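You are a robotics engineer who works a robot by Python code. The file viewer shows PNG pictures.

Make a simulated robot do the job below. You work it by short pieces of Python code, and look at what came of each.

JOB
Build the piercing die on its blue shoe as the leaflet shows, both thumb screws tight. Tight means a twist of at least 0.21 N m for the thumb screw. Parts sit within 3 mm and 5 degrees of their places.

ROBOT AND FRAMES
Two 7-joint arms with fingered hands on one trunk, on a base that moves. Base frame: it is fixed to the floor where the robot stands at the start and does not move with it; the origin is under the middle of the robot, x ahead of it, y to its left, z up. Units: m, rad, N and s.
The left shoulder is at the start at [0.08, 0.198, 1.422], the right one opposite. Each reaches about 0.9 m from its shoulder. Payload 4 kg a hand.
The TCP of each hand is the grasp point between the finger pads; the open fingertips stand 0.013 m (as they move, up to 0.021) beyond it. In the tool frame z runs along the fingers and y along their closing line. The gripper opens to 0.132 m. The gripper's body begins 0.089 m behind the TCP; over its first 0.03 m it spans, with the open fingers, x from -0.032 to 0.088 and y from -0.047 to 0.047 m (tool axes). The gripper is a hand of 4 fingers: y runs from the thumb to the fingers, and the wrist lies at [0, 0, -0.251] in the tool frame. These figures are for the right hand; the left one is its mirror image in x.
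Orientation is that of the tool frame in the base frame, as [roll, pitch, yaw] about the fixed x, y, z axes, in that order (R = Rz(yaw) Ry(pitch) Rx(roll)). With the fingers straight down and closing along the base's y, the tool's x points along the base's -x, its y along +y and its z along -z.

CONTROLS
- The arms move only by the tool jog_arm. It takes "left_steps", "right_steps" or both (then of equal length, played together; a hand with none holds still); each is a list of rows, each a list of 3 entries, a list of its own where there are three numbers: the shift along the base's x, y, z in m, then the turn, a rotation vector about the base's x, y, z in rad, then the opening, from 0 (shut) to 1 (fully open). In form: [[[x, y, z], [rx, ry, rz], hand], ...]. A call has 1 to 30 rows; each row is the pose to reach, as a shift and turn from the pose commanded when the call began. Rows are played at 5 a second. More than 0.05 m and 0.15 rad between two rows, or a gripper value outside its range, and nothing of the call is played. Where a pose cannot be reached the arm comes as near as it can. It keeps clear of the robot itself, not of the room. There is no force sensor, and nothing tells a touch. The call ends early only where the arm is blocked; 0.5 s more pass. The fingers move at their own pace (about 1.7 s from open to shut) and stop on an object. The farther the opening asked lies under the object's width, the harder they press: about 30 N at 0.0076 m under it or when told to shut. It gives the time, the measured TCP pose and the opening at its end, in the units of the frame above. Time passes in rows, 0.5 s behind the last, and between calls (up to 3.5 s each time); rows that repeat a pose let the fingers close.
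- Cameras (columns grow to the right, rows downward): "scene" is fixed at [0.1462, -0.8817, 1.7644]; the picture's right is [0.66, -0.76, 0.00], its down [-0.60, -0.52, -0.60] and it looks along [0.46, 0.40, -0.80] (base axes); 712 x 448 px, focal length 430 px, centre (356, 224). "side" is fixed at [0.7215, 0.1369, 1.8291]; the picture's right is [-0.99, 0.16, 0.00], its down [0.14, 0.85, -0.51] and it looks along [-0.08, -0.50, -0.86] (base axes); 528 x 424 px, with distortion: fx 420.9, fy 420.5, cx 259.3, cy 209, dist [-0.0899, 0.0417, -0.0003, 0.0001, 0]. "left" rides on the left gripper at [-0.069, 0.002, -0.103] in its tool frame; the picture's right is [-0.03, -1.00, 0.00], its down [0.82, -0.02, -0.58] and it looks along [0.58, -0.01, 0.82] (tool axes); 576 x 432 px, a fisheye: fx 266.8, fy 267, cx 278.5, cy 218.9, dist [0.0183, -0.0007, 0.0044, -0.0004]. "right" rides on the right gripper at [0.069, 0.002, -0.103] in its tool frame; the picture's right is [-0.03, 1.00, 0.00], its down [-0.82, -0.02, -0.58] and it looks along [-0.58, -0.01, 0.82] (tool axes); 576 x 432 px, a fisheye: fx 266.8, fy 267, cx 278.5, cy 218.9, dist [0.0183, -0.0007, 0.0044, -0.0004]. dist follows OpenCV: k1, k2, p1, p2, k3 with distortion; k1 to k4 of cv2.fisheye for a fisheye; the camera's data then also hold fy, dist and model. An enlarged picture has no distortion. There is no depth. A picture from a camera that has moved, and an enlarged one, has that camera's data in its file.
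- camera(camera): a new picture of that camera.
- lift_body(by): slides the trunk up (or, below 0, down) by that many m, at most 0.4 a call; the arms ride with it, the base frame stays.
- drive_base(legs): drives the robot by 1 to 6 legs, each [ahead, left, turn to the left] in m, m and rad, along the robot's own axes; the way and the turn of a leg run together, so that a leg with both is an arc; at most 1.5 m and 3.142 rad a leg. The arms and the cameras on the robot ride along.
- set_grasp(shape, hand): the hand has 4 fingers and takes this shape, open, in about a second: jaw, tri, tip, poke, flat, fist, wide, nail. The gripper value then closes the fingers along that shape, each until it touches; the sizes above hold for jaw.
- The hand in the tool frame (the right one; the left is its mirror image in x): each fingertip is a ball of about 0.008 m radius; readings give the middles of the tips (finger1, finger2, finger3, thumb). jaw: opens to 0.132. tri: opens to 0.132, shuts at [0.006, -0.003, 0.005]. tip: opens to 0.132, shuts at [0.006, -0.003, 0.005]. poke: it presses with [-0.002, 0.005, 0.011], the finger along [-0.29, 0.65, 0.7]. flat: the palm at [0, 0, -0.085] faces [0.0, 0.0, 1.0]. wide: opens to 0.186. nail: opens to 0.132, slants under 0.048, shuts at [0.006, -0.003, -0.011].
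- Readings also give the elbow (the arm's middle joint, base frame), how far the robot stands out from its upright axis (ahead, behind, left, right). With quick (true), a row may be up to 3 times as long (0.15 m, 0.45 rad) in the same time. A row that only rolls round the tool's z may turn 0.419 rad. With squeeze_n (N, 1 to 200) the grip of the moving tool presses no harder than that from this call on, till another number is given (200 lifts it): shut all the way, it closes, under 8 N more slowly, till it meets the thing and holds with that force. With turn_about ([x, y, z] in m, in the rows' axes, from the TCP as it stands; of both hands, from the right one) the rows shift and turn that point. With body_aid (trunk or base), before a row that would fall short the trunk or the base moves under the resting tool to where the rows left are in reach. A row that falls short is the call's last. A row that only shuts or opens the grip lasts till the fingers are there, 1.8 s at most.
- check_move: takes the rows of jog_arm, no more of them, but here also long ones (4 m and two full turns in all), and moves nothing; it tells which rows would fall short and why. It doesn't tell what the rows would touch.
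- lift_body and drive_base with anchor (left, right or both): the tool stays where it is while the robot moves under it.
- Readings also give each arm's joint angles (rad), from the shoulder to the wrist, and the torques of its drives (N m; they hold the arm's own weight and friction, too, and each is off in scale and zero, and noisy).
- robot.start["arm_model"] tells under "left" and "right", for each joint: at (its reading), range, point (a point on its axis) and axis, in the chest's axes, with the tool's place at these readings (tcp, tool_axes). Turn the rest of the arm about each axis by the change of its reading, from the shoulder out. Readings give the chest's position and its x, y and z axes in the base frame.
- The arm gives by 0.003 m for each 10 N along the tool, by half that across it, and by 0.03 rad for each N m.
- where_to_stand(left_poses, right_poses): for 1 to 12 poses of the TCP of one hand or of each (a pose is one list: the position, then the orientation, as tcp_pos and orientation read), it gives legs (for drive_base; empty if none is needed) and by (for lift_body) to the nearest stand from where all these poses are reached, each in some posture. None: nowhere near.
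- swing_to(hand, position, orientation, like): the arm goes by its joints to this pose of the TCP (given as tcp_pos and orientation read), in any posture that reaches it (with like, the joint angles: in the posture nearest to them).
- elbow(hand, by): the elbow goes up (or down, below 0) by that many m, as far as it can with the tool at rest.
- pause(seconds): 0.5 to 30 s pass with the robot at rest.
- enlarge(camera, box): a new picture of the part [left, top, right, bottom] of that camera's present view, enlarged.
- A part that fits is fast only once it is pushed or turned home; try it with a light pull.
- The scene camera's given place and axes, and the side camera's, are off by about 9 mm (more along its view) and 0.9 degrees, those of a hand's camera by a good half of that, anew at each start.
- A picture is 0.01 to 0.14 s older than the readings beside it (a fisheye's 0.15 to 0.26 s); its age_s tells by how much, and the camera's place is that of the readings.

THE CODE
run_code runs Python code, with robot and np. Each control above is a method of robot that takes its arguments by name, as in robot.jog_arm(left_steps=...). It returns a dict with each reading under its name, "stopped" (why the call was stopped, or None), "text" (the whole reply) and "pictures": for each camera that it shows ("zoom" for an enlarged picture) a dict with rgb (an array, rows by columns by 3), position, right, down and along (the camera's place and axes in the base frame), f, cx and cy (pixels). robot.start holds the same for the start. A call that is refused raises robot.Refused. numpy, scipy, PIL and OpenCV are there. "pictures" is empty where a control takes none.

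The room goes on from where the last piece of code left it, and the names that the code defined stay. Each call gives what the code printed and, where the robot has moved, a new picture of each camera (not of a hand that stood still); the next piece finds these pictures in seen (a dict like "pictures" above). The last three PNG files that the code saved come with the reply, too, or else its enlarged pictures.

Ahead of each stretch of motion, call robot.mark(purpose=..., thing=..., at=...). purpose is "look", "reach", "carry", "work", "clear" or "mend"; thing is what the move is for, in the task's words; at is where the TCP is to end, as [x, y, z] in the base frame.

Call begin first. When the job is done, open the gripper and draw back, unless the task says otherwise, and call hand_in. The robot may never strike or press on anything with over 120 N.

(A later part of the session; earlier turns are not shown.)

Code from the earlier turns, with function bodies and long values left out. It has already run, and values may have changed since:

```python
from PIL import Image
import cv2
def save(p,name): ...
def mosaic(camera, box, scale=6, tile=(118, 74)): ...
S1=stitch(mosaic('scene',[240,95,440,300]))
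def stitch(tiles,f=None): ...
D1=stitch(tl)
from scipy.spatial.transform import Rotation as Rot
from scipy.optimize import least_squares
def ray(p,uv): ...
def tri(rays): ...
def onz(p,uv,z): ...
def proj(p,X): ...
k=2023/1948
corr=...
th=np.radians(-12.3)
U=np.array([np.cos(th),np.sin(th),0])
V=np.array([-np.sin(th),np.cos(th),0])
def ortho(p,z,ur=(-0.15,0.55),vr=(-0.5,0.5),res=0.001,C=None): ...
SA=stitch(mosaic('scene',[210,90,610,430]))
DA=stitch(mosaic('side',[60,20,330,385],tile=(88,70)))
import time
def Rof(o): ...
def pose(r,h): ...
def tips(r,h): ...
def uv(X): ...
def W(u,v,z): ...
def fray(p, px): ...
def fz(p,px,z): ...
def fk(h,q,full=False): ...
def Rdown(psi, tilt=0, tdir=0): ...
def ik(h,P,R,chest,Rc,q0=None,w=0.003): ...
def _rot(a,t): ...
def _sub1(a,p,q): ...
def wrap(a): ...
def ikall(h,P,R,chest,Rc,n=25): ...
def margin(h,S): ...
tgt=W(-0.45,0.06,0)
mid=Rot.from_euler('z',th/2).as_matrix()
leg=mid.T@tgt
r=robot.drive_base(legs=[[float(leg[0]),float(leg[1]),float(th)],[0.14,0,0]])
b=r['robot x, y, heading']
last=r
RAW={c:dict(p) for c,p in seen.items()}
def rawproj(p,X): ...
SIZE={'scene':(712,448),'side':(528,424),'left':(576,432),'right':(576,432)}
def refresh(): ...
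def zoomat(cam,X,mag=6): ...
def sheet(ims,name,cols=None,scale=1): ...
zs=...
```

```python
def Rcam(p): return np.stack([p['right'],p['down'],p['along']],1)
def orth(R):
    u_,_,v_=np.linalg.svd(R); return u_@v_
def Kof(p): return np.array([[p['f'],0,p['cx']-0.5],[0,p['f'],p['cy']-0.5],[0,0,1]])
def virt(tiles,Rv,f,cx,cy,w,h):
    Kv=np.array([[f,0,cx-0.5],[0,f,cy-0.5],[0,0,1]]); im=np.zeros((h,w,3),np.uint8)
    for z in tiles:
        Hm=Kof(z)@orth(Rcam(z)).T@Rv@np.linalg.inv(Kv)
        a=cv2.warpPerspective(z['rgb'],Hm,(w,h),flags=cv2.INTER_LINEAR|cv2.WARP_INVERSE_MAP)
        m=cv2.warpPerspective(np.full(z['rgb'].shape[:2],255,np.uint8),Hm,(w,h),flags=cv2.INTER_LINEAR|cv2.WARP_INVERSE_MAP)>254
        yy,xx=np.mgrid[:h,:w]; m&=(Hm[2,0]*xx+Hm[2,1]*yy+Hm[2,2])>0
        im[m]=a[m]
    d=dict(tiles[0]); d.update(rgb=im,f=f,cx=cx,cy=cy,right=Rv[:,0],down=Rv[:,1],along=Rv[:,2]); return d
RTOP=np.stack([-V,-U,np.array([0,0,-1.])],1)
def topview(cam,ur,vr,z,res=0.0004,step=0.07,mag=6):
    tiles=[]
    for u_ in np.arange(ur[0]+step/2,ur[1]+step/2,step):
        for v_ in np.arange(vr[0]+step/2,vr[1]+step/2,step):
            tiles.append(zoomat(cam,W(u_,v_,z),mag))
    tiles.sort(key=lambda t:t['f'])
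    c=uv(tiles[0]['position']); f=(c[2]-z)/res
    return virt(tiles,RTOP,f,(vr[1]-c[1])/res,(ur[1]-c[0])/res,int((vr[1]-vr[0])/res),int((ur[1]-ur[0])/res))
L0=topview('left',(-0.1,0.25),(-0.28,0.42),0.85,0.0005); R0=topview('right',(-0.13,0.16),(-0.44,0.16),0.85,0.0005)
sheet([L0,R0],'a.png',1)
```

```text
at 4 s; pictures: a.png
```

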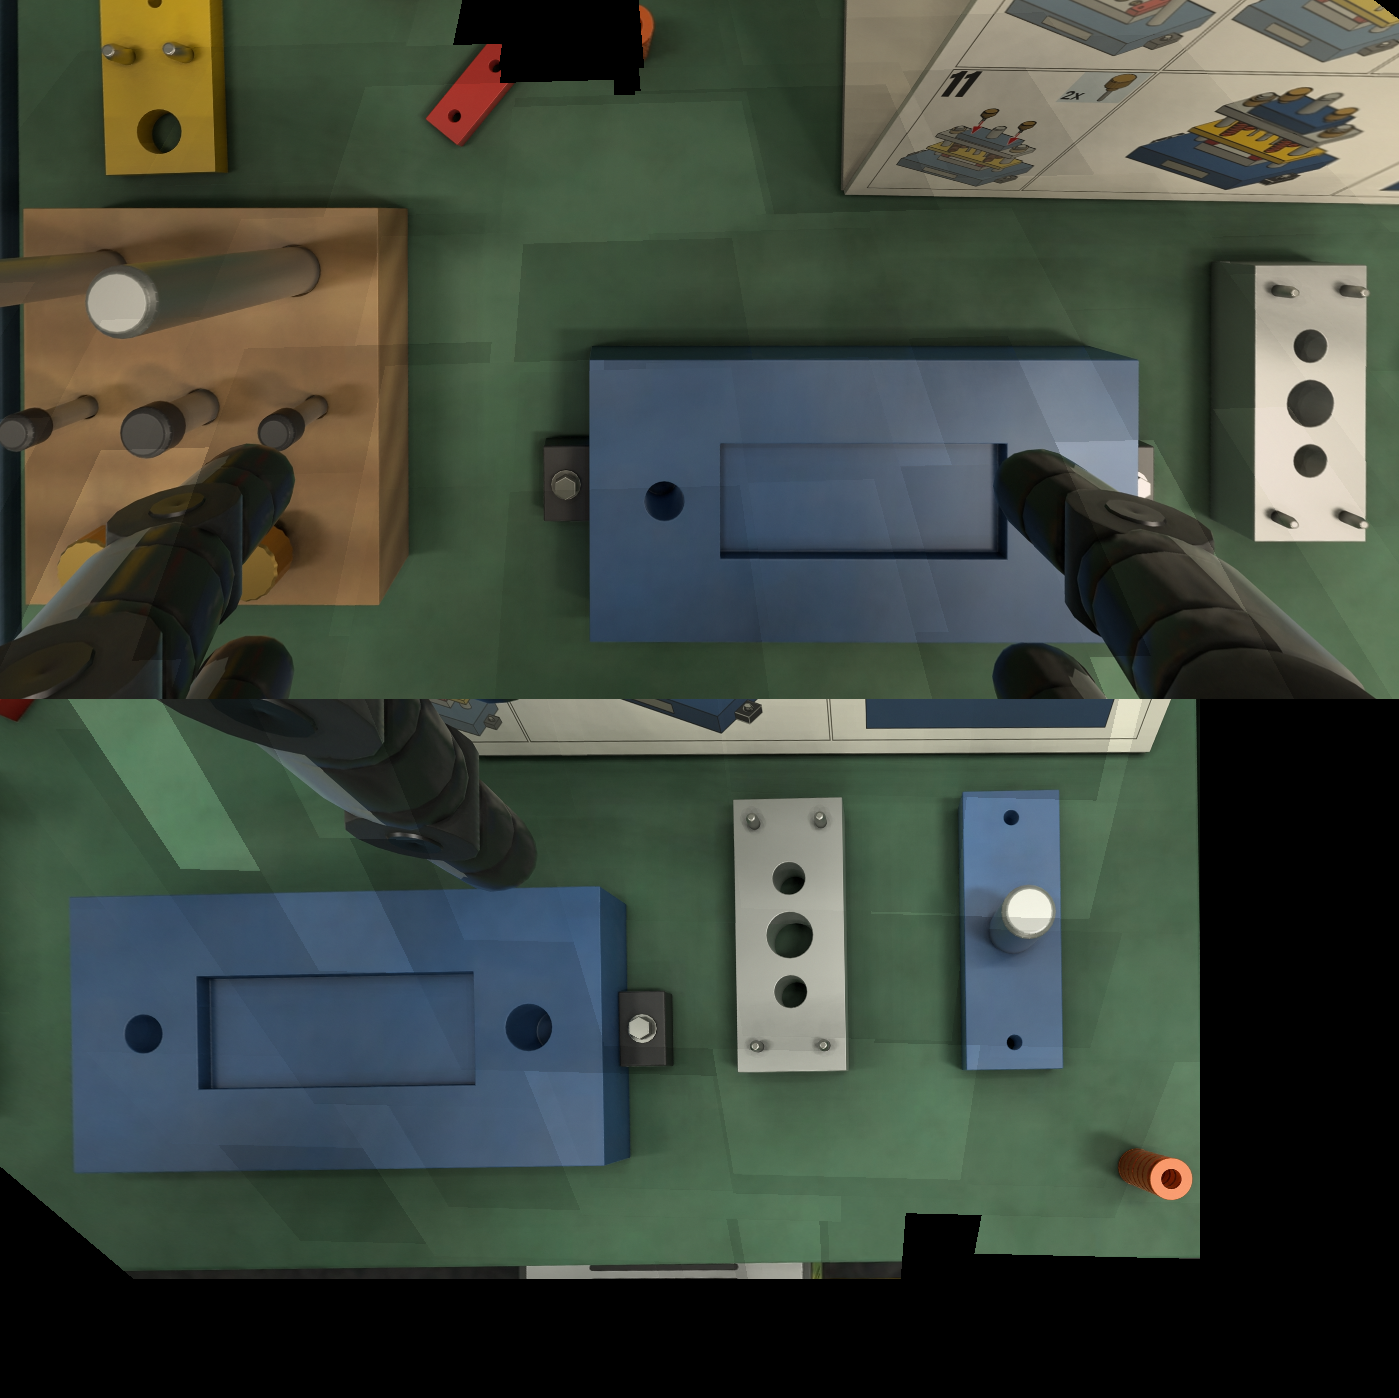

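```python
src=r'''
PAR={}; PRI={}
def setp(n,v,sig=None,mean=None):
    PAR[n]=np.array(v,float)
    if sig is not None: PRI[n]=(np.array(v if mean is None else mean,float),np.ones(len(v))*np.array(sig,float))
def rv(w): return cv2.Rodrigues(np.asarray(w,float))[0]
def campose(z,P=None):
    P=PAR if P is None else P
    if '_R' not in z: z['_R']=orth(Rcam(z))
    R=z['_R']; t=np.array(z['position']); c=P['cal_'+z['cam']]
    if z['cam'] in('scene','side'): return rv(c[:3])@R,t+c[3:]
    p,Rt=z['tcp']; R=Rt@rv(c[:3])@Rt.T@R; t=t+Rt@c[3:]
    s=P.get(z['shot'])
    if s is not None: Q=rv(s[:3]); R=Q@R; t=Q@(t-p)+p+s[3:]
    return R,t
def pj(z,X,P=None,Rt=None):
    R,t=campose(z,P) if Rt is None else Rt; c=(np.asarray(X)-t)@R
    return c[...,:2]/c[...,2:]*z['f']+np.array([z['cx']-0.5,z['cy']-0.5])
def cray(z,px):
    R,t=campose(z); d=R@np.array([(px[0]-z['cx']+0.5)/z['f'],(px[1]-z['cy']+0.5)/z['f'],1]); return t,d/np.linalg.norm(d)
def cz_(z,px,h):
    o,d=cray(z,px); return o+d*(h-o[2])/d[2]
def solve(obs,free,fs=1.0,nfev=30):
    sizes=[len(PAR[n]) for n in free]; idx=np.cumsum([0]+sizes)
    def unpack(x):
        P=dict(PAR)
        for i,n in enumerate(free): P[n]=x[idx[i]:idx[i+1]]
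        return P
    def ores(P):
        cache={}; out=[]
        for o in obs:
            z=o['z']; k=id(z)
            if k not in cache: cache[k]=campose(z,P)
            X=o['fn'](P,cache[k][1])
            if 'n' in o: out.append(((pj(z,X[o['keep']],Rt=cache[k])-o['m'])*o['n']).sum(1))
            else: out.append(pj(z,X,Rt=cache[k])-o['m'])
        return out
    def res(x):
        P=unpack(x); out=[]
        for o,e in zip(obs,ores(P)):
            s=o.get('fs',fs); e=np.sign(e)*s*np.sqrt(np.log1p((e/s)**2)); out.append(e/o['sig'])
        for n in free:
            if n in PRI: out.append((P[n]-PRI[n][0])/PRI[n][1])
        return np.concatenate(out)
    s=least_squares(res,np.concatenate([PAR[n] for n in free]),x_scale=1e-3,max_nfev=nfev)
    P=unpack(s.x)
    for n in free: PAR[n]=P[n].copy()
    try: sd=np.sqrt(np.diag(np.linalg.inv(s.jac.T@s.jac)))
    except Exception: sd=np.zeros(len(s.x))
    for o,e in zip(obs,ores(P)): o['e']=e
    return {n:sd[idx[i]:idx[i+1]] for i,n in enumerate(free)}
def edge(z,fn,rng=4,name='',thr=2.0,sig=None,mask=None):
    R,t=campose(z); X=fn(PAR,t); q=pj(z,X)
    if '_f' not in z: z['_f']=cv2.GaussianBlur(np.sqrt(z['rgb'].astype(np.float32)*255),(0,0),0.8)
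    tg=np.gradient(q,axis=0); n=np.stack([-tg[:,1],tg[:,0]],1); n/=np.linalg.norm(n,axis=1)[:,None]+1e-9; tg=np.stack([n[:,1],-n[:,0]],1)
    s=np.arange(-rng-1,rng+1.01,0.5); prof=0
    for a in(-1,0,1):
        g=(q[:,None]+s[None,:,None]*n[:,None]+a*tg[:,None]).astype(np.float32)
        prof=prof+cv2.remap(z['_f'],g[...,0],g[...,1],cv2.INTER_LINEAR)/3
    d=np.linalg.norm(prof[:,2:]-prof[:,:-2],axis=2); ss=s[1:-1]
    j=d[:,1:-1].argmax(1)+1; i=np.arange(len(q)); a,b,c=d[i,j-1],d[i,j],d[i,j+1]
    off=ss[j]+0.5*np.clip(0.5*(a-c)/(a-2*b+c-1e-9),-1,1); h,w=z['rgb'].shape[:2]
    keep=(b>thr)&(b>=a)&(b>=c)&(q[:,0]>rng+2)&(q[:,1]>rng+2)&(q[:,0]<w-rng-3)&(q[:,1]<h-rng-3)&(prof.sum(2).min(1)>3)
    if mask is not None: keep&=mask(q,X)
    m=q+off[:,None]*n
    return dict(z=z,fn=fn,keep=keep,m=m[keep],n=n[keep],name=name,sig=sig or 0.5*max(1,np.sqrt(keep.sum()/4)))
def pt(z,fn,px,sig=1.5,name=''): return dict(z=z,fn=fn,m=np.array(px,float),sig=sig,name=name,fs=30)
def frame(p):
    # p: u,v,z,yaw(rad, of the long axis from U toward V)[,tilt about U,tilt about V]
    R=rv([0,0,p[3]+th])
    if len(p)>4: R=rv(p[4]*U+p[5]*V)@R
    return W(p[0],p[1],p[2]),R
def loc(n,f):
    def fn(P,c=None):
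        o,R=frame(P[n]); return o+np.asarray(f(P),float)@R.T
    return fn
def circ(c,r,N=32,a0=0,a1=360):
    a=np.radians(np.linspace(a0,a1,N)); return np.array(c)+r*np.stack([np.cos(a),np.sin(a),0*a],1)
def seg(a,b,N=20,m=0.06):
    s=np.linspace(m,1-m,N)[:,None]; return np.array(a)*(1-s)+np.array(b)*s
def sil(n,rf,z0,z1,side,N=16,cxy=(0,0)):
    def fn(P,c):
        o,R=frame(P[n]); cl=R.T@(c-o); r=rf(P) if callable(rf) else rf; d2=cl[:2]-cxy; D=np.hypot(*d2); a=np.arctan2(d2[1],d2[0])+side*np.arccos(min(1,r/D))
        x,y=cxy[0]+r*np.cos(a),cxy[1]+r*np.sin(a)
        return o+seg([x,y,z0],[x,y,z1],N,0)@R.T
    return fn
def draw(z,fns=(),obs=(),sc=1,box=None):
    im=z['rgb']; o=np.zeros(2)
    if box is not None: im=im[box[1]:box[3],box[0]:box[2]]; o=np.array(box[:2])
    im=cv2.resize(np.ascontiguousarray(im),None,fx=sc,fy=sc,interpolation=cv2.INTER_CUBIC); t=campose(z)[1]
    T=lambda q:np.round(((q-o+0.5)*sc-0.5)*16).astype(np.int32)
    for fn in fns:
        q=np.atleast_2d(pj(z,fn(PAR,t) if callable(fn) else fn))
        if len(q)>1: cv2.polylines(im,[T(q)],False,(255,0,255),1,cv2.LINE_AA,4)
        else: cv2.circle(im,tuple(int(x) for x in T(q)[0]),48,(255,0,255),1,cv2.LINE_AA,4)
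    for ob in obs:
        if ob['z'] is z:
            for q in np.atleast_2d(T(ob['m'])): cv2.circle(im,tuple(int(x) for x in q),14,(0,255,255),-1,cv2.LINE_AA,4)
    return im
def shot(z):
    if 'shot' in z and z['shot'] not in PAR: setp(z['shot'],np.zeros(6),[0.002]*3+[0.001]*3)
    return z.get('shot')
'''
open('fit.py','w').write(src); exec(src)
for z in (S1,SA): z['cam']='scene'
for z in (D1,DA): z['cam']='side'
for c in('scene','side'): setp('cal_'+c,np.zeros(6),[0.011]*3+[0.007]*3)
for c in('left','right'): setp('cal_'+c,np.zeros(6),[0.006]*3+[0.0035]*3)
shot(L0);shot(R0)
PTS={n:{'S1':a,'D1':tuple(np.array(b)*k)} for n,(a,b) in corr.items()}
for n,px in {'shoeNL':(591,642),'shoeFL':(590,360),'shoeFR':(1138,360),'holeL':(664,501),'dieC':(1310,403),'pilThick':(117,302),'leafBL':(843,192)}.items(): PTS[n]['L0']=px
for n,px in {'shoeFL':(70,897),'shoeFR':(600,886),'shoeNL':(74,1172),'shoeNR':(604,1165),'holeL':(143,1034),'holeR':(528,1027),'dieC':(789,935),'shank':(1029,911)}.items(): PTS[n]['R0']=(px[0],px[1]-699)
PTS['woodFR']={'S1':(568,420),'D1':tuple(np.array((865,1174))*k),'L0':(378,209)}
PTS['woodNR']={'S1':(237,592),'D1':tuple(np.array((1301,1193))*k),'L0':(379,604)}
PTS['woodNL']={'S1':(63,391),'D1':tuple(np.array((1295,1601))*k),'L0':(27,604)}
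PTS['yelBig']={'S1':(497,290),'D1':tuple(np.array((742,1484))*k),'L0':(160,131)}
PTS['spr4']={'D1':tuple(np.array((1379,117))*k),'R0':(1171,1179-699)}
PTS['topN']={'S1':(1121,1532),'D1':tuple(np.array((1255,229))*k),'R0':(1014,1042-699)}
PTS['topF']={'S1':(1343,1358),'D1':tuple(np.array((1049,222))*k),'R0':(1011,817-699)}
VW={'S1':S1,'D1':D1,'L0':L0,'R0':R0}; obs=[]
for n,d in PTS.items():
    setp('p_'+n,tri([cray(VW[v],px) for v,px in d.items()])[0])
    for v,px in d.items(): obs.append(pt(VW[v],lambda P,c,n=n:P['p_'+n],px,name=n+v))
free=['cal_scene','cal_side','cal_left','cal_right',L0['shot'],R0['shot']]
sd=solve(obs,free+['p_'+n for n in PTS])
for n in free: print(n,PAR[n],sd[n])
for n in PTS: print(n,uv(PAR['p_'+n]))
print([(o['name'],np.round(o['e'],1)) for o in obs if np.abs(o['e']).max()>1.5])
```

```text
cal_scene [-0.0054  0.0053  0.0031 -0.0004 -0.0071  0.0079] [0.004  0.0041 0.0036 0.0044 0.0044 0.0045]
cal_side [-0.0066 -0.0081 -0.0003 -0.0062 -0.0009 -0.0061] [0.0039 0.0042 0.0035 0.0043 0.0048 0.0045]
cal_left [ 0.      0.0026 -0.0011  0.002   0.0007  0.002 ] [0.0039 0.0044 0.0037 0.0026 0.0026 0.0026]
cal_right [-0.0066 -0.0015  0.0101 -0.0032  0.0016 -0.0015] [0.004  0.005  0.0037 0.0026 0.0026 0.0026]
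('left', 4.0) [ 0.      0.0003  0.0001 -0.0001  0.0001 -0.0002] [0.0019 0.0019 0.0019 0.001  0.001  0.001 ]
('right', 4.0) [ 0.0007 -0.0002 -0.0012  0.0003  0.0001  0.0001] [0.0019 0.002  0.0019 0.001  0.001  0.001 ]
shoeNL [-0.0682  0.1245  0.8564]
shoeFL [0.0688 0.1253 0.8563]
shoeFR [ 0.0698 -0.1398  0.8575]
shoeNR [-0.0671 -0.1404  0.8574]
holeL [0.0005 0.0891 0.8567]
holeR [ 0.0011 -0.1038  0.858 ]
pilThick [0.1132 0.2639 0.962 ]
pilThin [0.1127 0.3518 0.9607]
spr1 [0.2285 0.1056 0.865 ]
spr2 [0.2658 0.2239 0.8641]
spr3 [0.4237 0.277  0.8642]
bush [0.3128 0.1482 0.849 ]
dieC [ 0.0467 -0.2315  0.8507]
shank [ 0.0485 -0.344   0.8804]
yelC [0.278  0.3533 0.8367]
screw1 [-0.0147  0.2728  0.8861]
screw2 [-0.0152  0.3414  0.8852]
leafTL [ 0.2993 -0.0081  1.0873]
leafBL [ 0.1511 -0.0076  0.8327]
punchBig [0.0488 0.3075 0.8978]
gbushBig [0.4056 0.1612 0.8524]
woodFR [0.1422 0.2245 0.866 ]
woodNR [-0.0433  0.2239  0.8665]
woodNL [-0.0446  0.3905  0.8643]
yelBig [0.1825 0.3499 0.8358]
spr4 [-0.0752 -0.413   0.8671]
topN [-0.0084 -0.3446  0.8472]
topF [ 0.1055 -0.3443  0.8473]
[]
at 4 s; pictures: none, as the robot has not moved
```

```python
def rect(n,dn,i=0,j=1,z=0,N=20):
    out=[]
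    for a,b in [((-1,-1),(1,-1)),((1,-1),(1,1)),((1,1),(-1,1)),((-1,1),(-1,-1))]:
        out.append(loc(n,lambda P,a=a,b=b:seg([a[0]*P[dn][i]/2,a[1]*P[dn][j]/2,z],[b[0]*P[dn][i]/2,b[1]*P[dn][j]/2,z],N)))
    return out
def hole(n,dn,si,sg,ri,N=32,z=0): return loc(n,lambda P:circ([sg*P[dn][si],0,z],P[dn][ri],N))
hp=np.pi/2
setp('shoe',[0.0008,-0.0074,0.857,hp+0.003]); setp('d_shoe',[0.265,0.137,0.138,0.056,0.0965,0.0093,0.0112])
setp('die',[0.0467,-0.2315,0.8507,0.003]); setp('d_die',[0.137,0.055,0.0285,0.0115,0.008])
setp('top',[0.0485,-0.3444,0.8473,0.003]); setp('d_top',[0.141,0.049,0.057,0.0036])
setp('yel',[0.278,0.3533,0.8367,0.035]); setp('d_yel',[0.235,0.057,0.0965,0.0095,0.0115,0.0285,0.0065,0.0036])
setp('gry',[0.4056,0.0647,0.8435,-hp]); setp('d_gry',[0.235,0.057,0.0285,0.0075,0.0047,0.057,0.003])
setp('wood',[0.049,0.3075,0.8655,0.003]); setp('d_wood',[0.186,0.167])
MOD={'shoe':lambda:rect('shoe','d_shoe')+rect('shoe','d_shoe',2,3)+[hole('shoe','d_shoe',4,1,5),hole('shoe','d_shoe',4,-1,6)],
'die':lambda:rect('die','d_die')+[hole('die','d_die',2,0,3),hole('die','d_die',2,1,4),hole('die','d_die',2,-1,4)],
'top':lambda:rect('top','d_top')+[hole('top','d_top',2,1,3),hole('top','d_top',2,-1,3)],
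'yel':lambda:rect('yel','d_yel')+[hole('yel','d_yel',2,1,3),hole('yel','d_yel',2,-1,4),hole('yel','d_yel',5,0,6),hole('yel','d_yel',5,1,7),hole('yel','d_yel',5,-1,7)],
'gry':lambda:rect('gry','d_gry')+[hole('gry','d_gry',2,0,3),hole('gry','d_gry',2,1,4),hole('gry','d_gry',2,-1,4),hole('gry','d_gry',5,1,6),hole('gry','d_gry',5,-1,6)],
'wood':lambda:rect('wood','d_wood')}
MOD={k_:v() for k_,v in MOD.items()}
use={'S1':['shoe','die','top','yel','wood'],'D1':['shoe','die','top','yel','gry','wood'],'L0':['shoe','die','yel','wood'],'R0':['shoe','die','top']}
parts=['shoe','die','top','yel','gry','wood']
for n in parts+['d_'+p for p in parts]: PRI[n]=(PAR[n].copy(),np.full(len(PAR[n]),0.02))
pobs=[o for o in obs if any(o['name'].startswith(s) for s in('leaf','pil','spr'))]
for rng in (5,3,2):
    eo=[edge(VW[v],fn,rng,name=v+n+str(i)) for v in use for n in use[v] for i,fn in enumerate(MOD[n])]
    eo=[o for o in eo if o['keep'].sum()>4]
    t0=time.time(); sd=solve(eo+pobs,free+parts+['d_'+p for p in parts]+['p_'+n for n in PTS if n[:3] in('lea','pil','spr')],fs=0.7,nfev=8); print(time.time()-t0)
for n in free+parts+['d_'+p for p in parts]: print(n,PAR[n],sd[n])
print([(o['name'],round(float(np.median(np.abs(o['e']))),1)) for o in eo if np.median(np.abs(o['e']))>0.6])
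Image.fromarray(draw(D1,[f for n in parts for f in MOD[n]],box=[200,150,1450,1700])).save('a.png')
```

```text
21.53454327583313
22.467891454696655
20.42421007156372
cal_scene [-0.002   0.0037  0.0019 -0.0017 -0.0083  0.0053] [0.0007 0.0008 0.0031 0.0034 0.0033 0.0034]
cal_side [-0.0037 -0.0113 -0.0008 -0.0088 -0.0023 -0.004 ] [0.001  0.0011 0.0031 0.0031 0.0039 0.0037]
cal_left [-0.0031  0.004  -0.0016  0.0017  0.0011  0.0014] [0.002  0.0021 0.0034 0.0024 0.0024 0.0023]
cal_right [-0.0107  0.0005  0.0115 -0.0036  0.0018 -0.001 ] [0.002  0.0025 0.0034 0.0024 0.0025 0.0023]
('left', 4.0) [ 0.0004  0.0003  0.0002 -0.0001  0.0001 -0.0001] [0.0019 0.0019 0.0019 0.001  0.001  0.001 ]
('right', 4.0) [ 0.0012 -0.     -0.0013  0.0003  0.0001  0.0001] [0.0019 0.0019 0.0019 0.001  0.001  0.001 ]
shoe [ 0.001  -0.0059  0.8575  1.5739] [0.0022 0.0022 0.0029 0.0031]
die [ 0.0467 -0.2303  0.8501  0.0033] [0.0023 0.0024 0.003  0.0033]
top [ 0.0484 -0.343   0.8463  0.0018] [0.0024 0.0026 0.003  0.0032]
yel [0.2785 0.3545 0.838  0.0318] [0.0029 0.0031 0.003  0.0032]
gry [ 0.4064  0.0659  0.8435 -1.567 ] [0.0072 0.009  0.0163 0.0033]
wood [0.0492 0.3088 0.8672 0.0033] [0.0025 0.0028 0.0029 0.0032]
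d_shoe [0.2654 0.1372 0.1389 0.0564 0.0963 0.0095 0.0115] [0.0013 0.0007 0.0007 0.0003 0.0005 0.0001 0.0001]
d_die [0.1371 0.0547 0.0285 0.0115 0.0081] [0.0007 0.0003 0.0002 0.0001 0.0001]
d_top [0.1412 0.0488 0.057  0.0038] [0.0007 0.0003 0.0003 0.0001]
d_yel [0.2359 0.0571 0.0962 0.0095 0.0115 0.0285 0.0065 0.0035] [0.0012 0.0003 0.0005 0.0001 0.0001 0.0002 0.0001 0.0001]
d_gry [0.2359 0.0571 0.0285 0.0079 0.0049 0.057  0.0033] [0.004  0.001  0.0005 0.0002 0.0001 0.001  0.0001]
d_wood [0.1864 0.1667] [0.0009 0.0008]
[('S1yel3', 1.0), ('D1shoe5', 0.7), ('L0shoe9', 1.0)]
at 4 s; pictures: a.png
```

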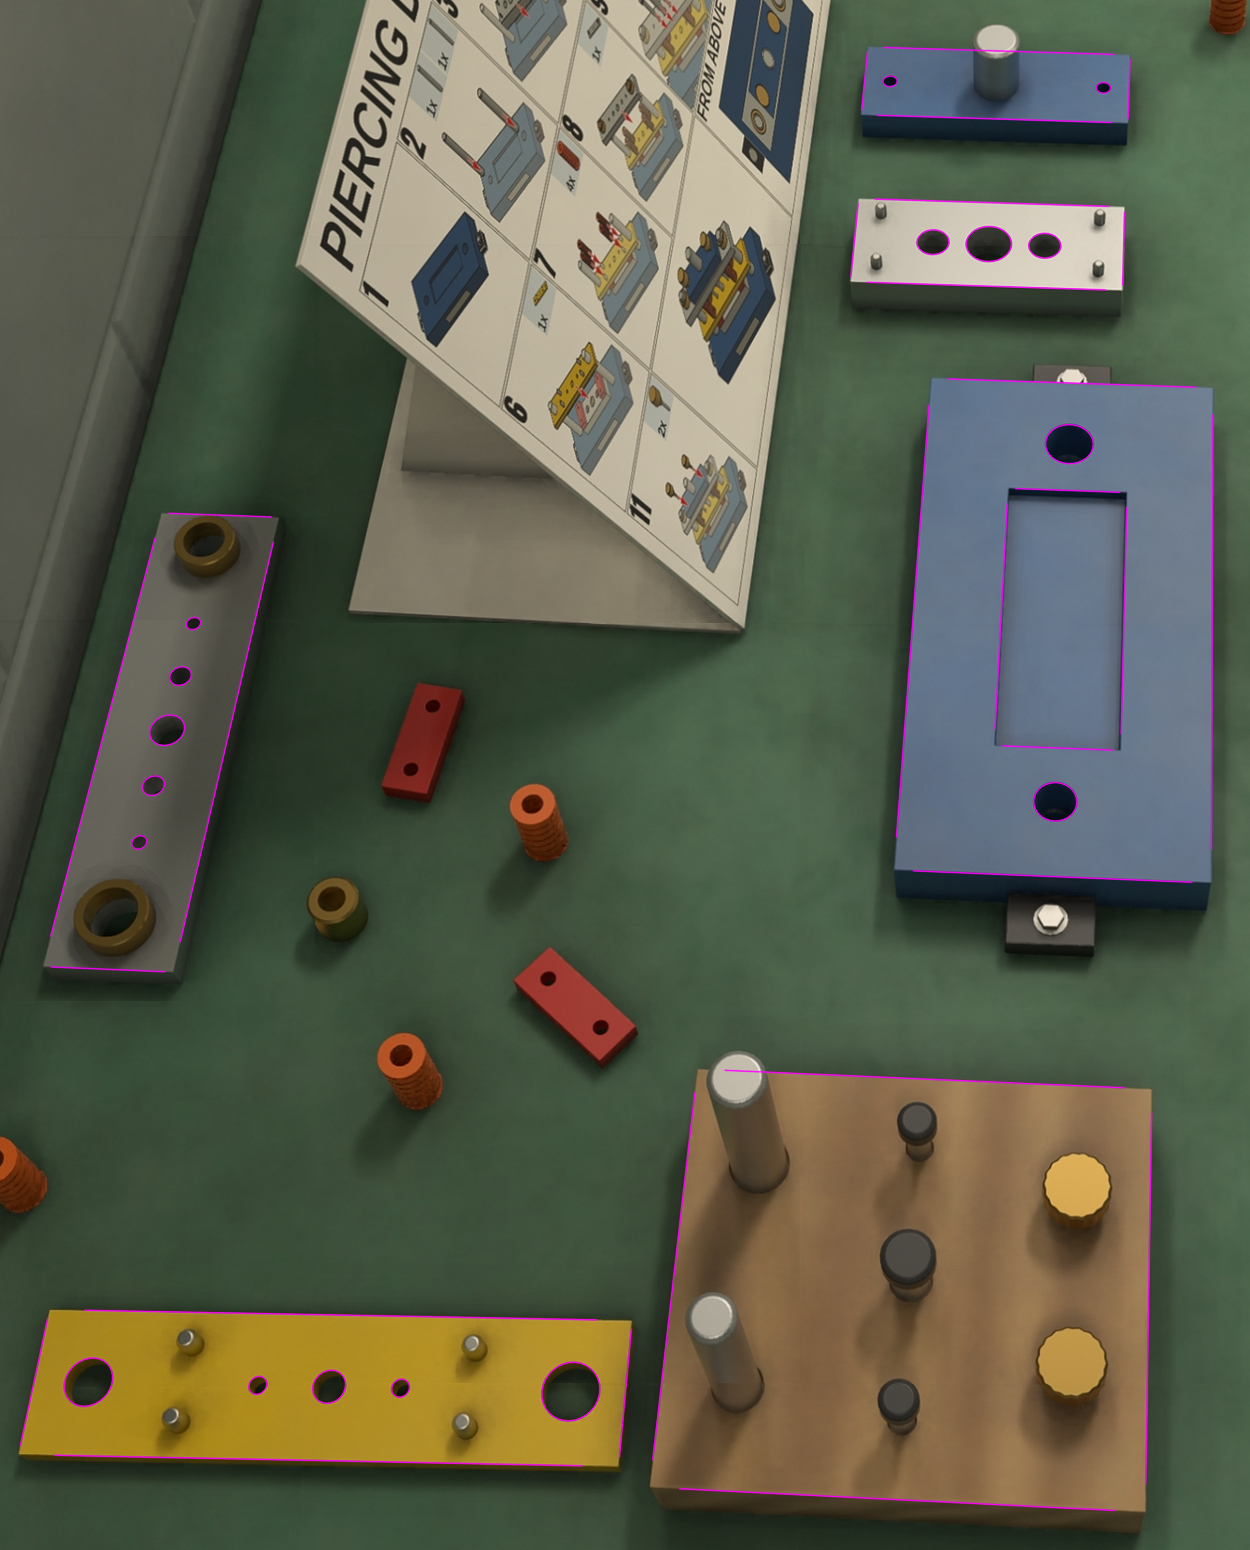

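```python
src2=r'''
class Rec(dict):
    def __getitem__(s,k): s.used.add(k); return dict.__getitem__(s,k)
    def get(s,k,d=None): s.used.add(k); return dict.get(s,k,d)
def _e(o,P):
    z=o['z']
    if z is None: return np.atleast_1d(o['fn'](P))
    Rt=campose(z,P); X=o['fn'](P,Rt[1])
    if 'n' in o: return ((pj(z,X[o['keep']],Rt=Rt)-o['m'])*o['n']).sum(1)
    return pj(z,X,Rt=Rt)-o['m']
def solve(obs,free,fs=0.7,nfev=6):
    free=list(dict.fromkeys(free)); sizes=[len(PAR[n]) for n in free]; idx=dict(zip(free,np.cumsum([0]+sizes))); N=sum(sizes); deps=[]
    for o in obs:
        P=Rec(PAR); P.used=set(); _e(o,P); deps.append([n for n in free if n in P.used])
    for it in range(nfev):
        Js=[];es=[]
        for o,dp in zip(obs,deps):
            e=_e(o,PAR); J=np.zeros((len(e),N))
            for n in dp:
                for i in range(len(PAR[n])):
                    x=PAR[n][i]; PAR[n][i]=x+1e-6; J[:,idx[n]+i]=(_e(o,PAR)-e)/1e-6; PAR[n][i]=x
            Js.append(J); es.append(e)
        J=np.vstack(Js); e=np.concatenate(es)
        sg=np.concatenate([np.broadcast_to(o['sig'],len(x)) for o,x in zip(obs,es)]); f_=np.concatenate([np.full(len(x),o.get('fs',fs)) for o,x in zip(obs,es)])
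        pw=np.full(N,1.0); pe=np.zeros(N)
        for n in free:
            if n in PRI: s=slice(idx[n],idx[n]+len(PAR[n])); pw[s]=1/PRI[n][1]**2; pe[s]=PAR[n]-PRI[n][0]
        dx=np.zeros(N)
        for k in range(12):
            g=max(1,6/2**k) if it==0 else 1
            w=1/(1+((e+J@dx)/(f_*g))**2)/sg**2; A=J.T@(J*w[:,None])+np.diag(pw); dx=-np.linalg.solve(A,J.T@(w*e)+pw*pe)
        for n in free: PAR[n]=PAR[n]+dx[idx[n]:idx[n]+len(PAR[n])]
        if np.abs(dx).max()<3e-5: break
    for o in obs: o['e']=_e(o,PAR)
    sd=np.sqrt(np.diag(np.linalg.inv(A)))
    return {n:sd[idx[n]:idx[n]+len(PAR[n])] for n in free}
def fit(spec,free,rngs=(5,3,2),extra=(),thr=2.0,minn=4):
    for rng in rngs:
        eo=[edge(s[0],fn,rng,name=s[0]['cam']+str(i),thr=thr,mask=s[2] if len(s)>2 else None) for s in spec for i,fn in enumerate(s[1])]
        eo=[o for o in eo if o['keep'].sum()>=minn]
        sd=solve(eo+list(extra),free,nfev=4)
    return eo,sd
def bad(eo,t=0.6): return [(o['name'],round(float(np.median(np.abs(o['e']))),1)) for o in eo if np.median(np.abs(o['e']))>t]
def crop(z,X,half,fns=(),obs=(),size=400):
    q=pj(z,X); R,t=campose(z); hpx=int(half*z['f']/((X-t)@R[:,2])); h,w=z['rgb'].shape[:2]
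    b=[int(max(0,q[0]-hpx)),int(max(0,q[1]-hpx)),int(min(w,q[0]+hpx)),int(min(h,q[1]+hpx))]
    if b[2]-b[0]<3 or b[3]-b[1]<3: return np.zeros((size,size,3),np.uint8)
    return draw(z,fns,obs,size/(2*hpx+1),b)
'''
open('fit2.py','w').write(src2); exec(src2)
EO=eo
def newpart(n,p,sig=(0.005,0.005,0.005,1e-5)): setp(n,p,sig)
def top_of(a,b): return uv(tri([cray(S1,a),cray(D1,np.array(b)*k)])[0])
T_={'pilA':((459,251),(902,1182)),'pilB':((355,152),(878,1411)),'spr1':((859,489),(705,918)),'spr2':((770,319),(579,1160)),'spr3':((944,141),(185,1261)),'bush':((936,387),(512,1010)),
'scr1':((231,474),(1230,1286)),'scr2':((157,392),(1225,1456)),'pun0':((305,357),(1067,1353)),'pun1':((366,421),(1075,1224)),'pun2':((247,296),(1057,1491))}
for n,(a,b) in T_.items(): newpart(n,list(top_of(a,b))+[0]); print(n,PAR[n])
# table height from bottom edges
for nm,a,b in [('woodNR',(250,645),None),('shoeNR',(663,1232),None),('shoeFR',(927,1056),None),('dieNR',(944,1392),None),('topNR',(1134,1622),None)]:
    top={'woodNR':(237,592),'shoeNR':(662,1202),'shoeFR':(930,1023),'dieNR':(945,1372),'topNR':(1139,1607)}[nm]
    h={'w':PAR['wood'][2],'s':PAR['shoe'][2],'d':PAR['die'][2],'t':PAR['top'][2]}[nm[0]]
    X=cz_(S1,top,h); print(nm,h,tri([cray(S1,a),(X,np.array([0,0,1.]))]))
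ims=[]
for n in ['pilA','pun0','scr1','spr1','bush']:
    X=W(*PAR[n][:3])-[0,0,0.012]
    ims+= [crop(S1,X,0.03,size=300),crop(D1,X,0.03,size=300)]
sheet(ims[0::2]+ims[1::2],'a.png',5)
```

```text
pilA [0.1135 0.2644 0.9625 0.    ]
pilB [0.1129 0.3526 0.962  0.    ]
spr1 [0.2287 0.1066 0.8656 0.    ]
spr2 [0.2661 0.2248 0.8652 0.    ]
spr3 [0.4243 0.2779 0.8655 0.    ]
bush [0.3131 0.1492 0.8498 0.    ]
scr1 [-0.0143  0.274   0.8872  0.    ]
scr2 [-0.0148  0.3427  0.8865  0.    ]
pun0 [0.0491 0.3086 0.899  0.    ]
pun1 [0.0496 0.2551 0.8988 0.    ]
pun2 [0.0491 0.3625 0.8984 0.    ]
woodNR 0.8672293618787404 (array([ 0.5981, -0.2122,  0.8291]), [np.float64(0.00033745300425832257), np.float64(0.00033745300425829617)])
shoeNR 0.857535093551185 (array([ 0.4958, -0.5635,  0.8321]), [np.float64(4.1567966637516576e-05), np.float64(4.156796663765444e-05)])
shoeFR 0.857535093551185 (array([ 0.6294, -0.5924,  0.8314]), [np.float64(0.00028692473486198054), np.float64(0.00028692473486201996)])
dieNR 0.8500608601533991 (array([ 0.5154, -0.6895,  0.8322]), [np.float64(0.0004797425806074649), np.float64(0.0004797425806074771)])
topNR 0.8463465695703549 (array([ 0.4912, -0.7962,  0.8309]), [np.float64(0.00013280620531574432), np.float64(0.00013280620531586865)])
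at 4 s; pictures: a.png
```

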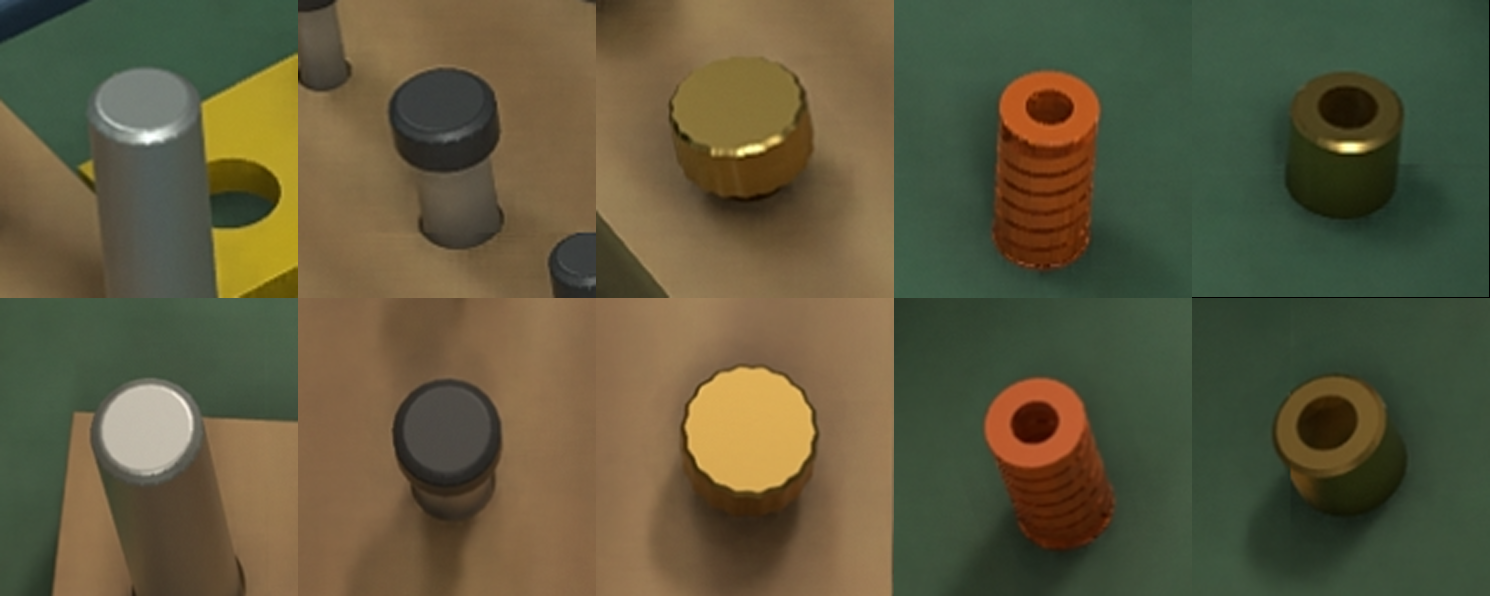

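```python
ZT=0.8315
def cylm(n,z0,z1,i=0): return [sil(n,lambda P:P['d_'+n][i],z0,z1,s) for s in(1,-1)]
def ring(n,i,z=0,N=32,dn=None): return loc(n,lambda P:circ([0,0,z],P[dn or 'd_'+n][i],N))
for n,d,(z0,z1) in [('pilA',[0.0112,0.0095],(-0.08,-0.005)),('pilB',[0.0092,0.0075],(-0.08,-0.005)),('bush',[0.0112,0.0062],(-0.017,-0.003)),('spr1',[0.0102,0.0046],(-0.03,-0.003)),('spr2',[0.0102,0.0046],(-0.03,-0.003)),('spr3',[0.0102,0.0046],(-0.03,-0.003)),
   ('pun0',[0.0108,0.0088],(-0.008,-0.002)),('pun1',[0.0078,0.0058],(-0.008,-0.002)),('pun2',[0.0078,0.0058],(-0.008,-0.002)),('scr1',[0.0137,0.0127],(-0.012,-0.002)),('scr2',[0.0137,0.0127],(-0.012,-0.002))]:
    setp('d_'+n,d,0.001); MOD[n]=cylm(n,z0,z1)+[ring(n,1)]
    eo,sd=fit([(S1,MOD[n]),(D1,MOD[n])],[n,'d_'+n],(3,2,2)); print(n,PAR[n],PAR['d_'+n]*2000,bad(eo))
robot.mark(purpose='reach',thing='thick guide pillar',at=list(W(0.1135,0.2644,0.945)))
r=robot.set_grasp(shape='tri',hand='left'); last=r
print(r['left_fingertips'],r['left_opening'],r['left_tcp_pos'],r['time'])
```

```text
pilA [ 0.1132  0.265   0.9635 -0.    ] [22.4664 18.4986] []
pilB [ 0.1129  0.3535  0.9634 -0.    ] [18.5773 14.7362] []
bush [0.3133 0.149  0.8498 0.    ] [22.1512 11.8007] []
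spr1 [ 0.2287  0.1067  0.866  -0.    ] [19.3587  9.2337] []
spr2 [0.2661 0.2251 0.8655 0.    ] [19.4095  9.235 ] []
spr3 [ 0.4244  0.2778  0.8656 -0.    ] [19.4341  9.198 ] []
pun0 [0.0492 0.3086 0.8982 0.    ] [21.213  17.9897] [('scene2', 0.9), ('side2', 0.9)]
pun1 [0.0494 0.2544 0.8986 0.    ] [15.3449 11.9098] [('scene2', 0.8)]
pun2 [0.049  0.3624 0.8981 0.    ] [15.3726 11.6692] []
scr1 [-0.0143  0.2731  0.8893  0.    ] [25.2061 26.3694] [('scene0', 0.8), ('side2', 1.9)]
scr2 [-0.015   0.3427  0.8873 -0.    ] [26.3373 24.9933] [('scene0', 1.3), ('scene1', 0.7)]
[[-0.0183, 0.0741, 0.0042], [0.0176, 0.0736, 0.0041], [0.018, -0.0734, 0.0055], [-0.0183, -0.0736, 0.0049]] 0.1319 [0.6908, -0.3483, 1.0308] 4.9
at 5 s; pictures: scene, right, left, side
```

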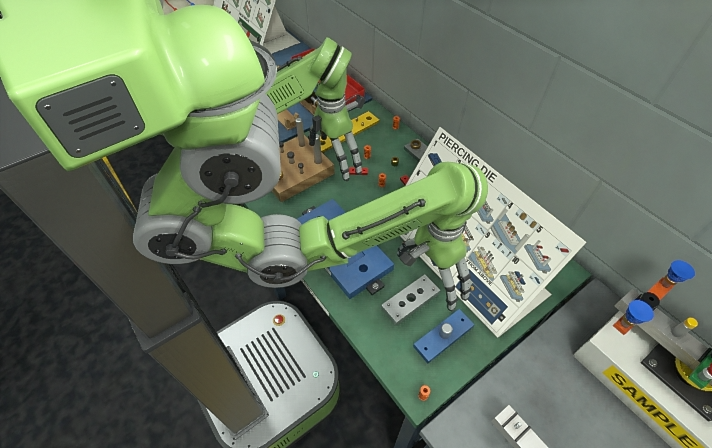

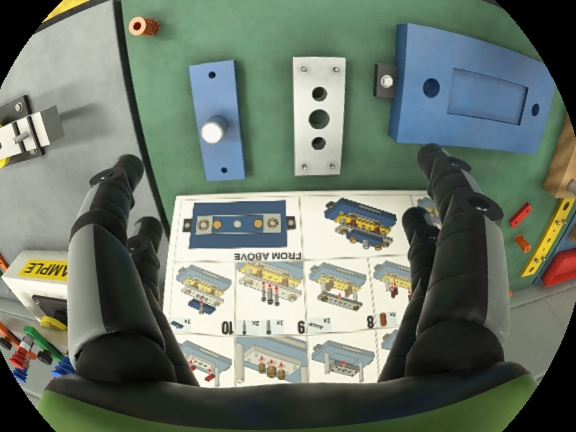

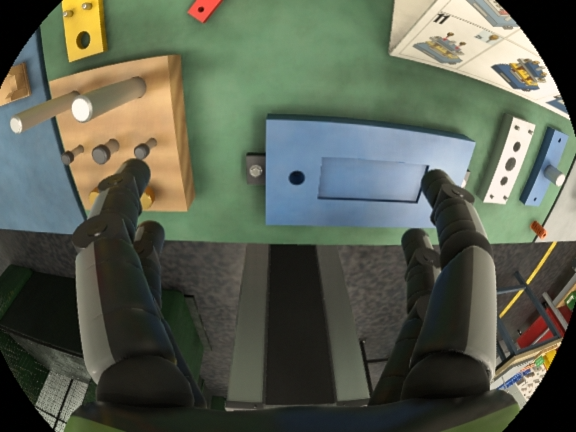

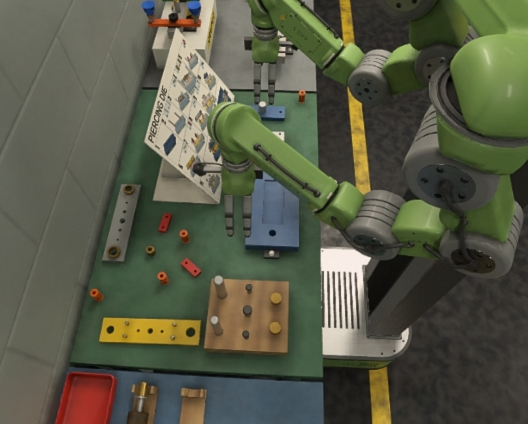

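```python
src3=r'''
def rlog(R): return Rot.from_matrix(R).as_rotvec()
def plan(h,wps,v=0.04,w=0.13,ease=True):
    # wps: (pos|None,R|None,opening m|None[,step m]); rows from the commanded pose
    p0,R0_,g0=CMD[h]; pts=[(p0,R0_,g0)]; L=[]
    for wp in wps:
        p,R,g=pts[-1]; q=(p if wp[0] is None else np.array(wp[0],float),R if wp[1] is None else wp[1],g if wp[2] is None else wp[2])
        vv=wp[3] if len(wp)>3 else v
        L.append(max(np.linalg.norm(q[0]-p)/vv,np.linalg.norm(rlog(q[1]@R.T))/w,abs(q[2]-g)/0.03,1e-6)); pts.append(q)
    cum=np.r_[0,np.cumsum(L)]; tot=cum[-1]
    if ease and tot>1.5:
        n=int(np.ceil(tot+1)); st_=np.ones(n); st_[0]=st_[-1]=0.5; s=np.cumsum(st_)/st_.sum()*tot
    else:
        n=max(1,int(np.ceil(tot-1e-6))); s=np.arange(1,n+1)/n*tot
    out=[]
    for x in s:
        i=min(np.searchsorted(cum,x-1e-9)-1,len(L)-1); i=max(i,0); a=min(1,(x-cum[i])/L[i]); A,B=pts[i],pts[i+1]
        out.append((A[0]+(B[0]-A[0])*a,rv(rlog(B[1]@A[1].T)*a)@A[1],A[2]+(B[2]-A[2])*a))
    return out
def torows(h,ps):
    p0,R0_,_=CMD[h]
    return [[[float(x) for x in p-p0],[float(x) for x in rlog(R@R0_.T)],float(np.clip(g/0.132,0,1))] for p,R,g in ps]
def psi_of(R): return np.degrees(np.arctan2(R[:,0]@V,R[:,0]@U))%360
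def report(h,r=None):
    r=r or last; p,R=pose(r,h); c=CMD[h]
    print(h,'t',r['time'],'cmd',uv(c[0]),'psi %.1f'%psi_of(c[1]),'read-cmd mm',np.round((uv(p)-uv(c[0]))*1000,1),'rot',np.round(rlog(R@c[1].T),3),'open',r[h+'_opening'],'chest z',r['chest position'][2])
    print('   q',r[h+'_joint angles'],'tau',r[h+'_joint torques'])
def play(plans,**kw):
    global last
    n=max(len(p) for p in plans.values()); plans={h:p+[p[-1]]*(n-len(p)) for h,p in plans.items()}
    i=0
    while i<n:
        m=min(30,n-i)
        for h,p in plans.items():
            for j in range(m):
                if np.linalg.norm(rlog(p[i+j][1]@CMD[h][1].T))>3.0: m=min(m,j); break
        r=robot.jog_arm(**{h+'_steps':torows(h,p[i:i+m]) for h,p in plans.items()},**kw); last=r
        for h,p in plans.items(): CMD[h]=p[i+m-1]
        LOG.append((r['time'],{h:CMD[h] for h in CMD},{k:v for k,v in r.items() if k!='pictures'}))
        i+=m
        extra=[l for l in r['text'].split('\n') if l.split(':')[0] not in r]
        if r['stopped'] or extra: print('STOPPED' if r['stopped'] else 'NOTE',r['stopped'],extra)
        if r['stopped']: break
    for h in plans: report(h)
    return r
def go(h,wps,v=0.04,w=0.13,ease=True,**kw): return play({h:plan(h,wps,v,w,ease)},**kw)
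def chk(h,wps,v=0.04,w=0.13):
    ps=plan(h,wps,v,w); ps=ps[::max(1,len(ps)//25+1)][:-1]+[ps[-1]] if len(ps)>30 else ps
    print(robot.check_move(**{h+'_steps':torows(h,ps)})['text'])
'''
open('mv.py','w').write(src3); exec(src3)
LOG=[]
CMD={'left':(np.array([0.688,-0.347,1.0315]),Rof([np.pi,0,2.929]),0.132),'right':((np.array([0.571,-0.7232,1.0319])+last['right_tcp_pos'])/2,Rof([np.pi,0,2.929]),0.132)}
print(last['right_tcp_pos'],last['right_orientation'],last['left_orientation'])
Rp=Rdown(225); off=np.array([-0.006,-0.003,0.005])
Pg=W(0.1132,0.265,0.9335)-Rp@off
wps=[(Pg+[0,0,0.055],Rp,0.055)]
chk('left',wps)
robot.mark(purpose='reach',thing='thick guide pillar',at=list(Pg))
r=go('left',wps); print(r['left_fingertips'])
```

```text
[0.5741, -0.7247, 1.0313] [3.14, -0.002, 2.929] [3.14, -0.002, 2.928]
every row is in reach
left fingertips at the last pose, as now bent (base frame): [[0.728, -0.136, 0.989], [0.698, -0.155, 0.989], [0.778, -0.28, 0.989], [0.808, -0.26, 0.989]]
left t 7.1 cmd [0.1068 0.2629 0.9935] psi 225.0 read-cmd mm [3.1 0.3 1.4] rot [-0.001 -0.001  0.002] open 0.0491 chest z 1.4221
   q [0.01, -0.524, 1.136, 1.361, 2.086, 2.594, -1.852] tau [1.98, 4.22, 11.12, 5.8, -0.32, 0.0, -0.01]
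[[-0.0177, 0.0291, 0.0039], [0.0175, 0.0281, 0.0035], [0.0173, -0.0292, 0.0041], [-0.0185, -0.0326, 0.0041]]
at 7 s; pictures: scene, left, side
```

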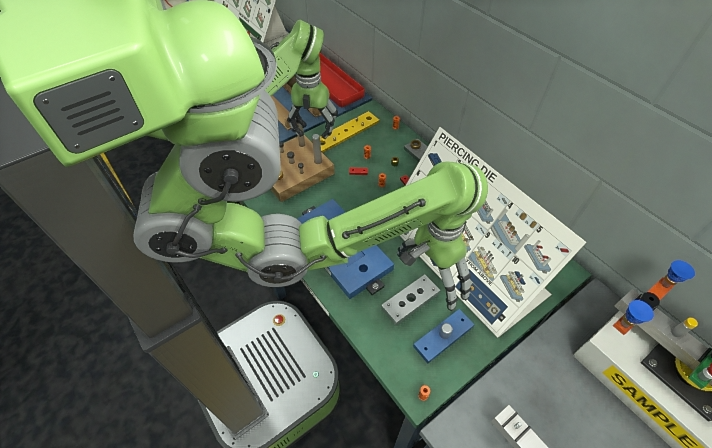

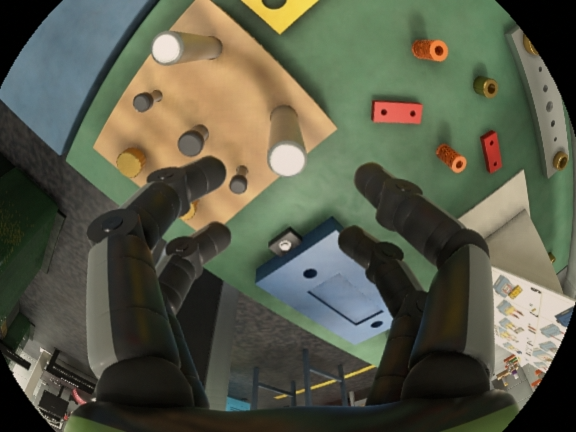

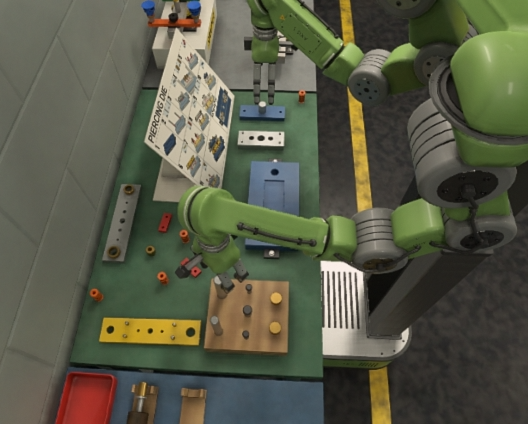

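```python
refresh()
L1=topview('left',(-0.08,0.36),(-0.14,0.44),0.855,0.0004); shot(L1)
r=go('left',[(Pg+[0,0,0.047],None,0.032)]); print(r['left_fingertips'])
```

```text
left t 8.8 cmd [0.1068 0.2629 0.9855] psi 225.0 read-cmd mm [2.1 0.5 1. ] rot [-0.001 -0.001  0.002] open 0.0319 chest z 1.4221
   q [0.01, -0.52, 1.101, 1.379, 2.108, 2.564, -1.831] tau [2.72, 4.11, 11.14, 5.78, -0.28, 0.12, -0.04]
[[-0.0174, 0.0229, 0.0051], [0.0176, 0.0233, 0.0053], [0.0172, -0.0235, 0.0045], [-0.0178, -0.0249, 0.0057]]
at 9 s; pictures: scene, left, side, 271_zoom.png, 272_zoom.png, 273_zoom.png
```

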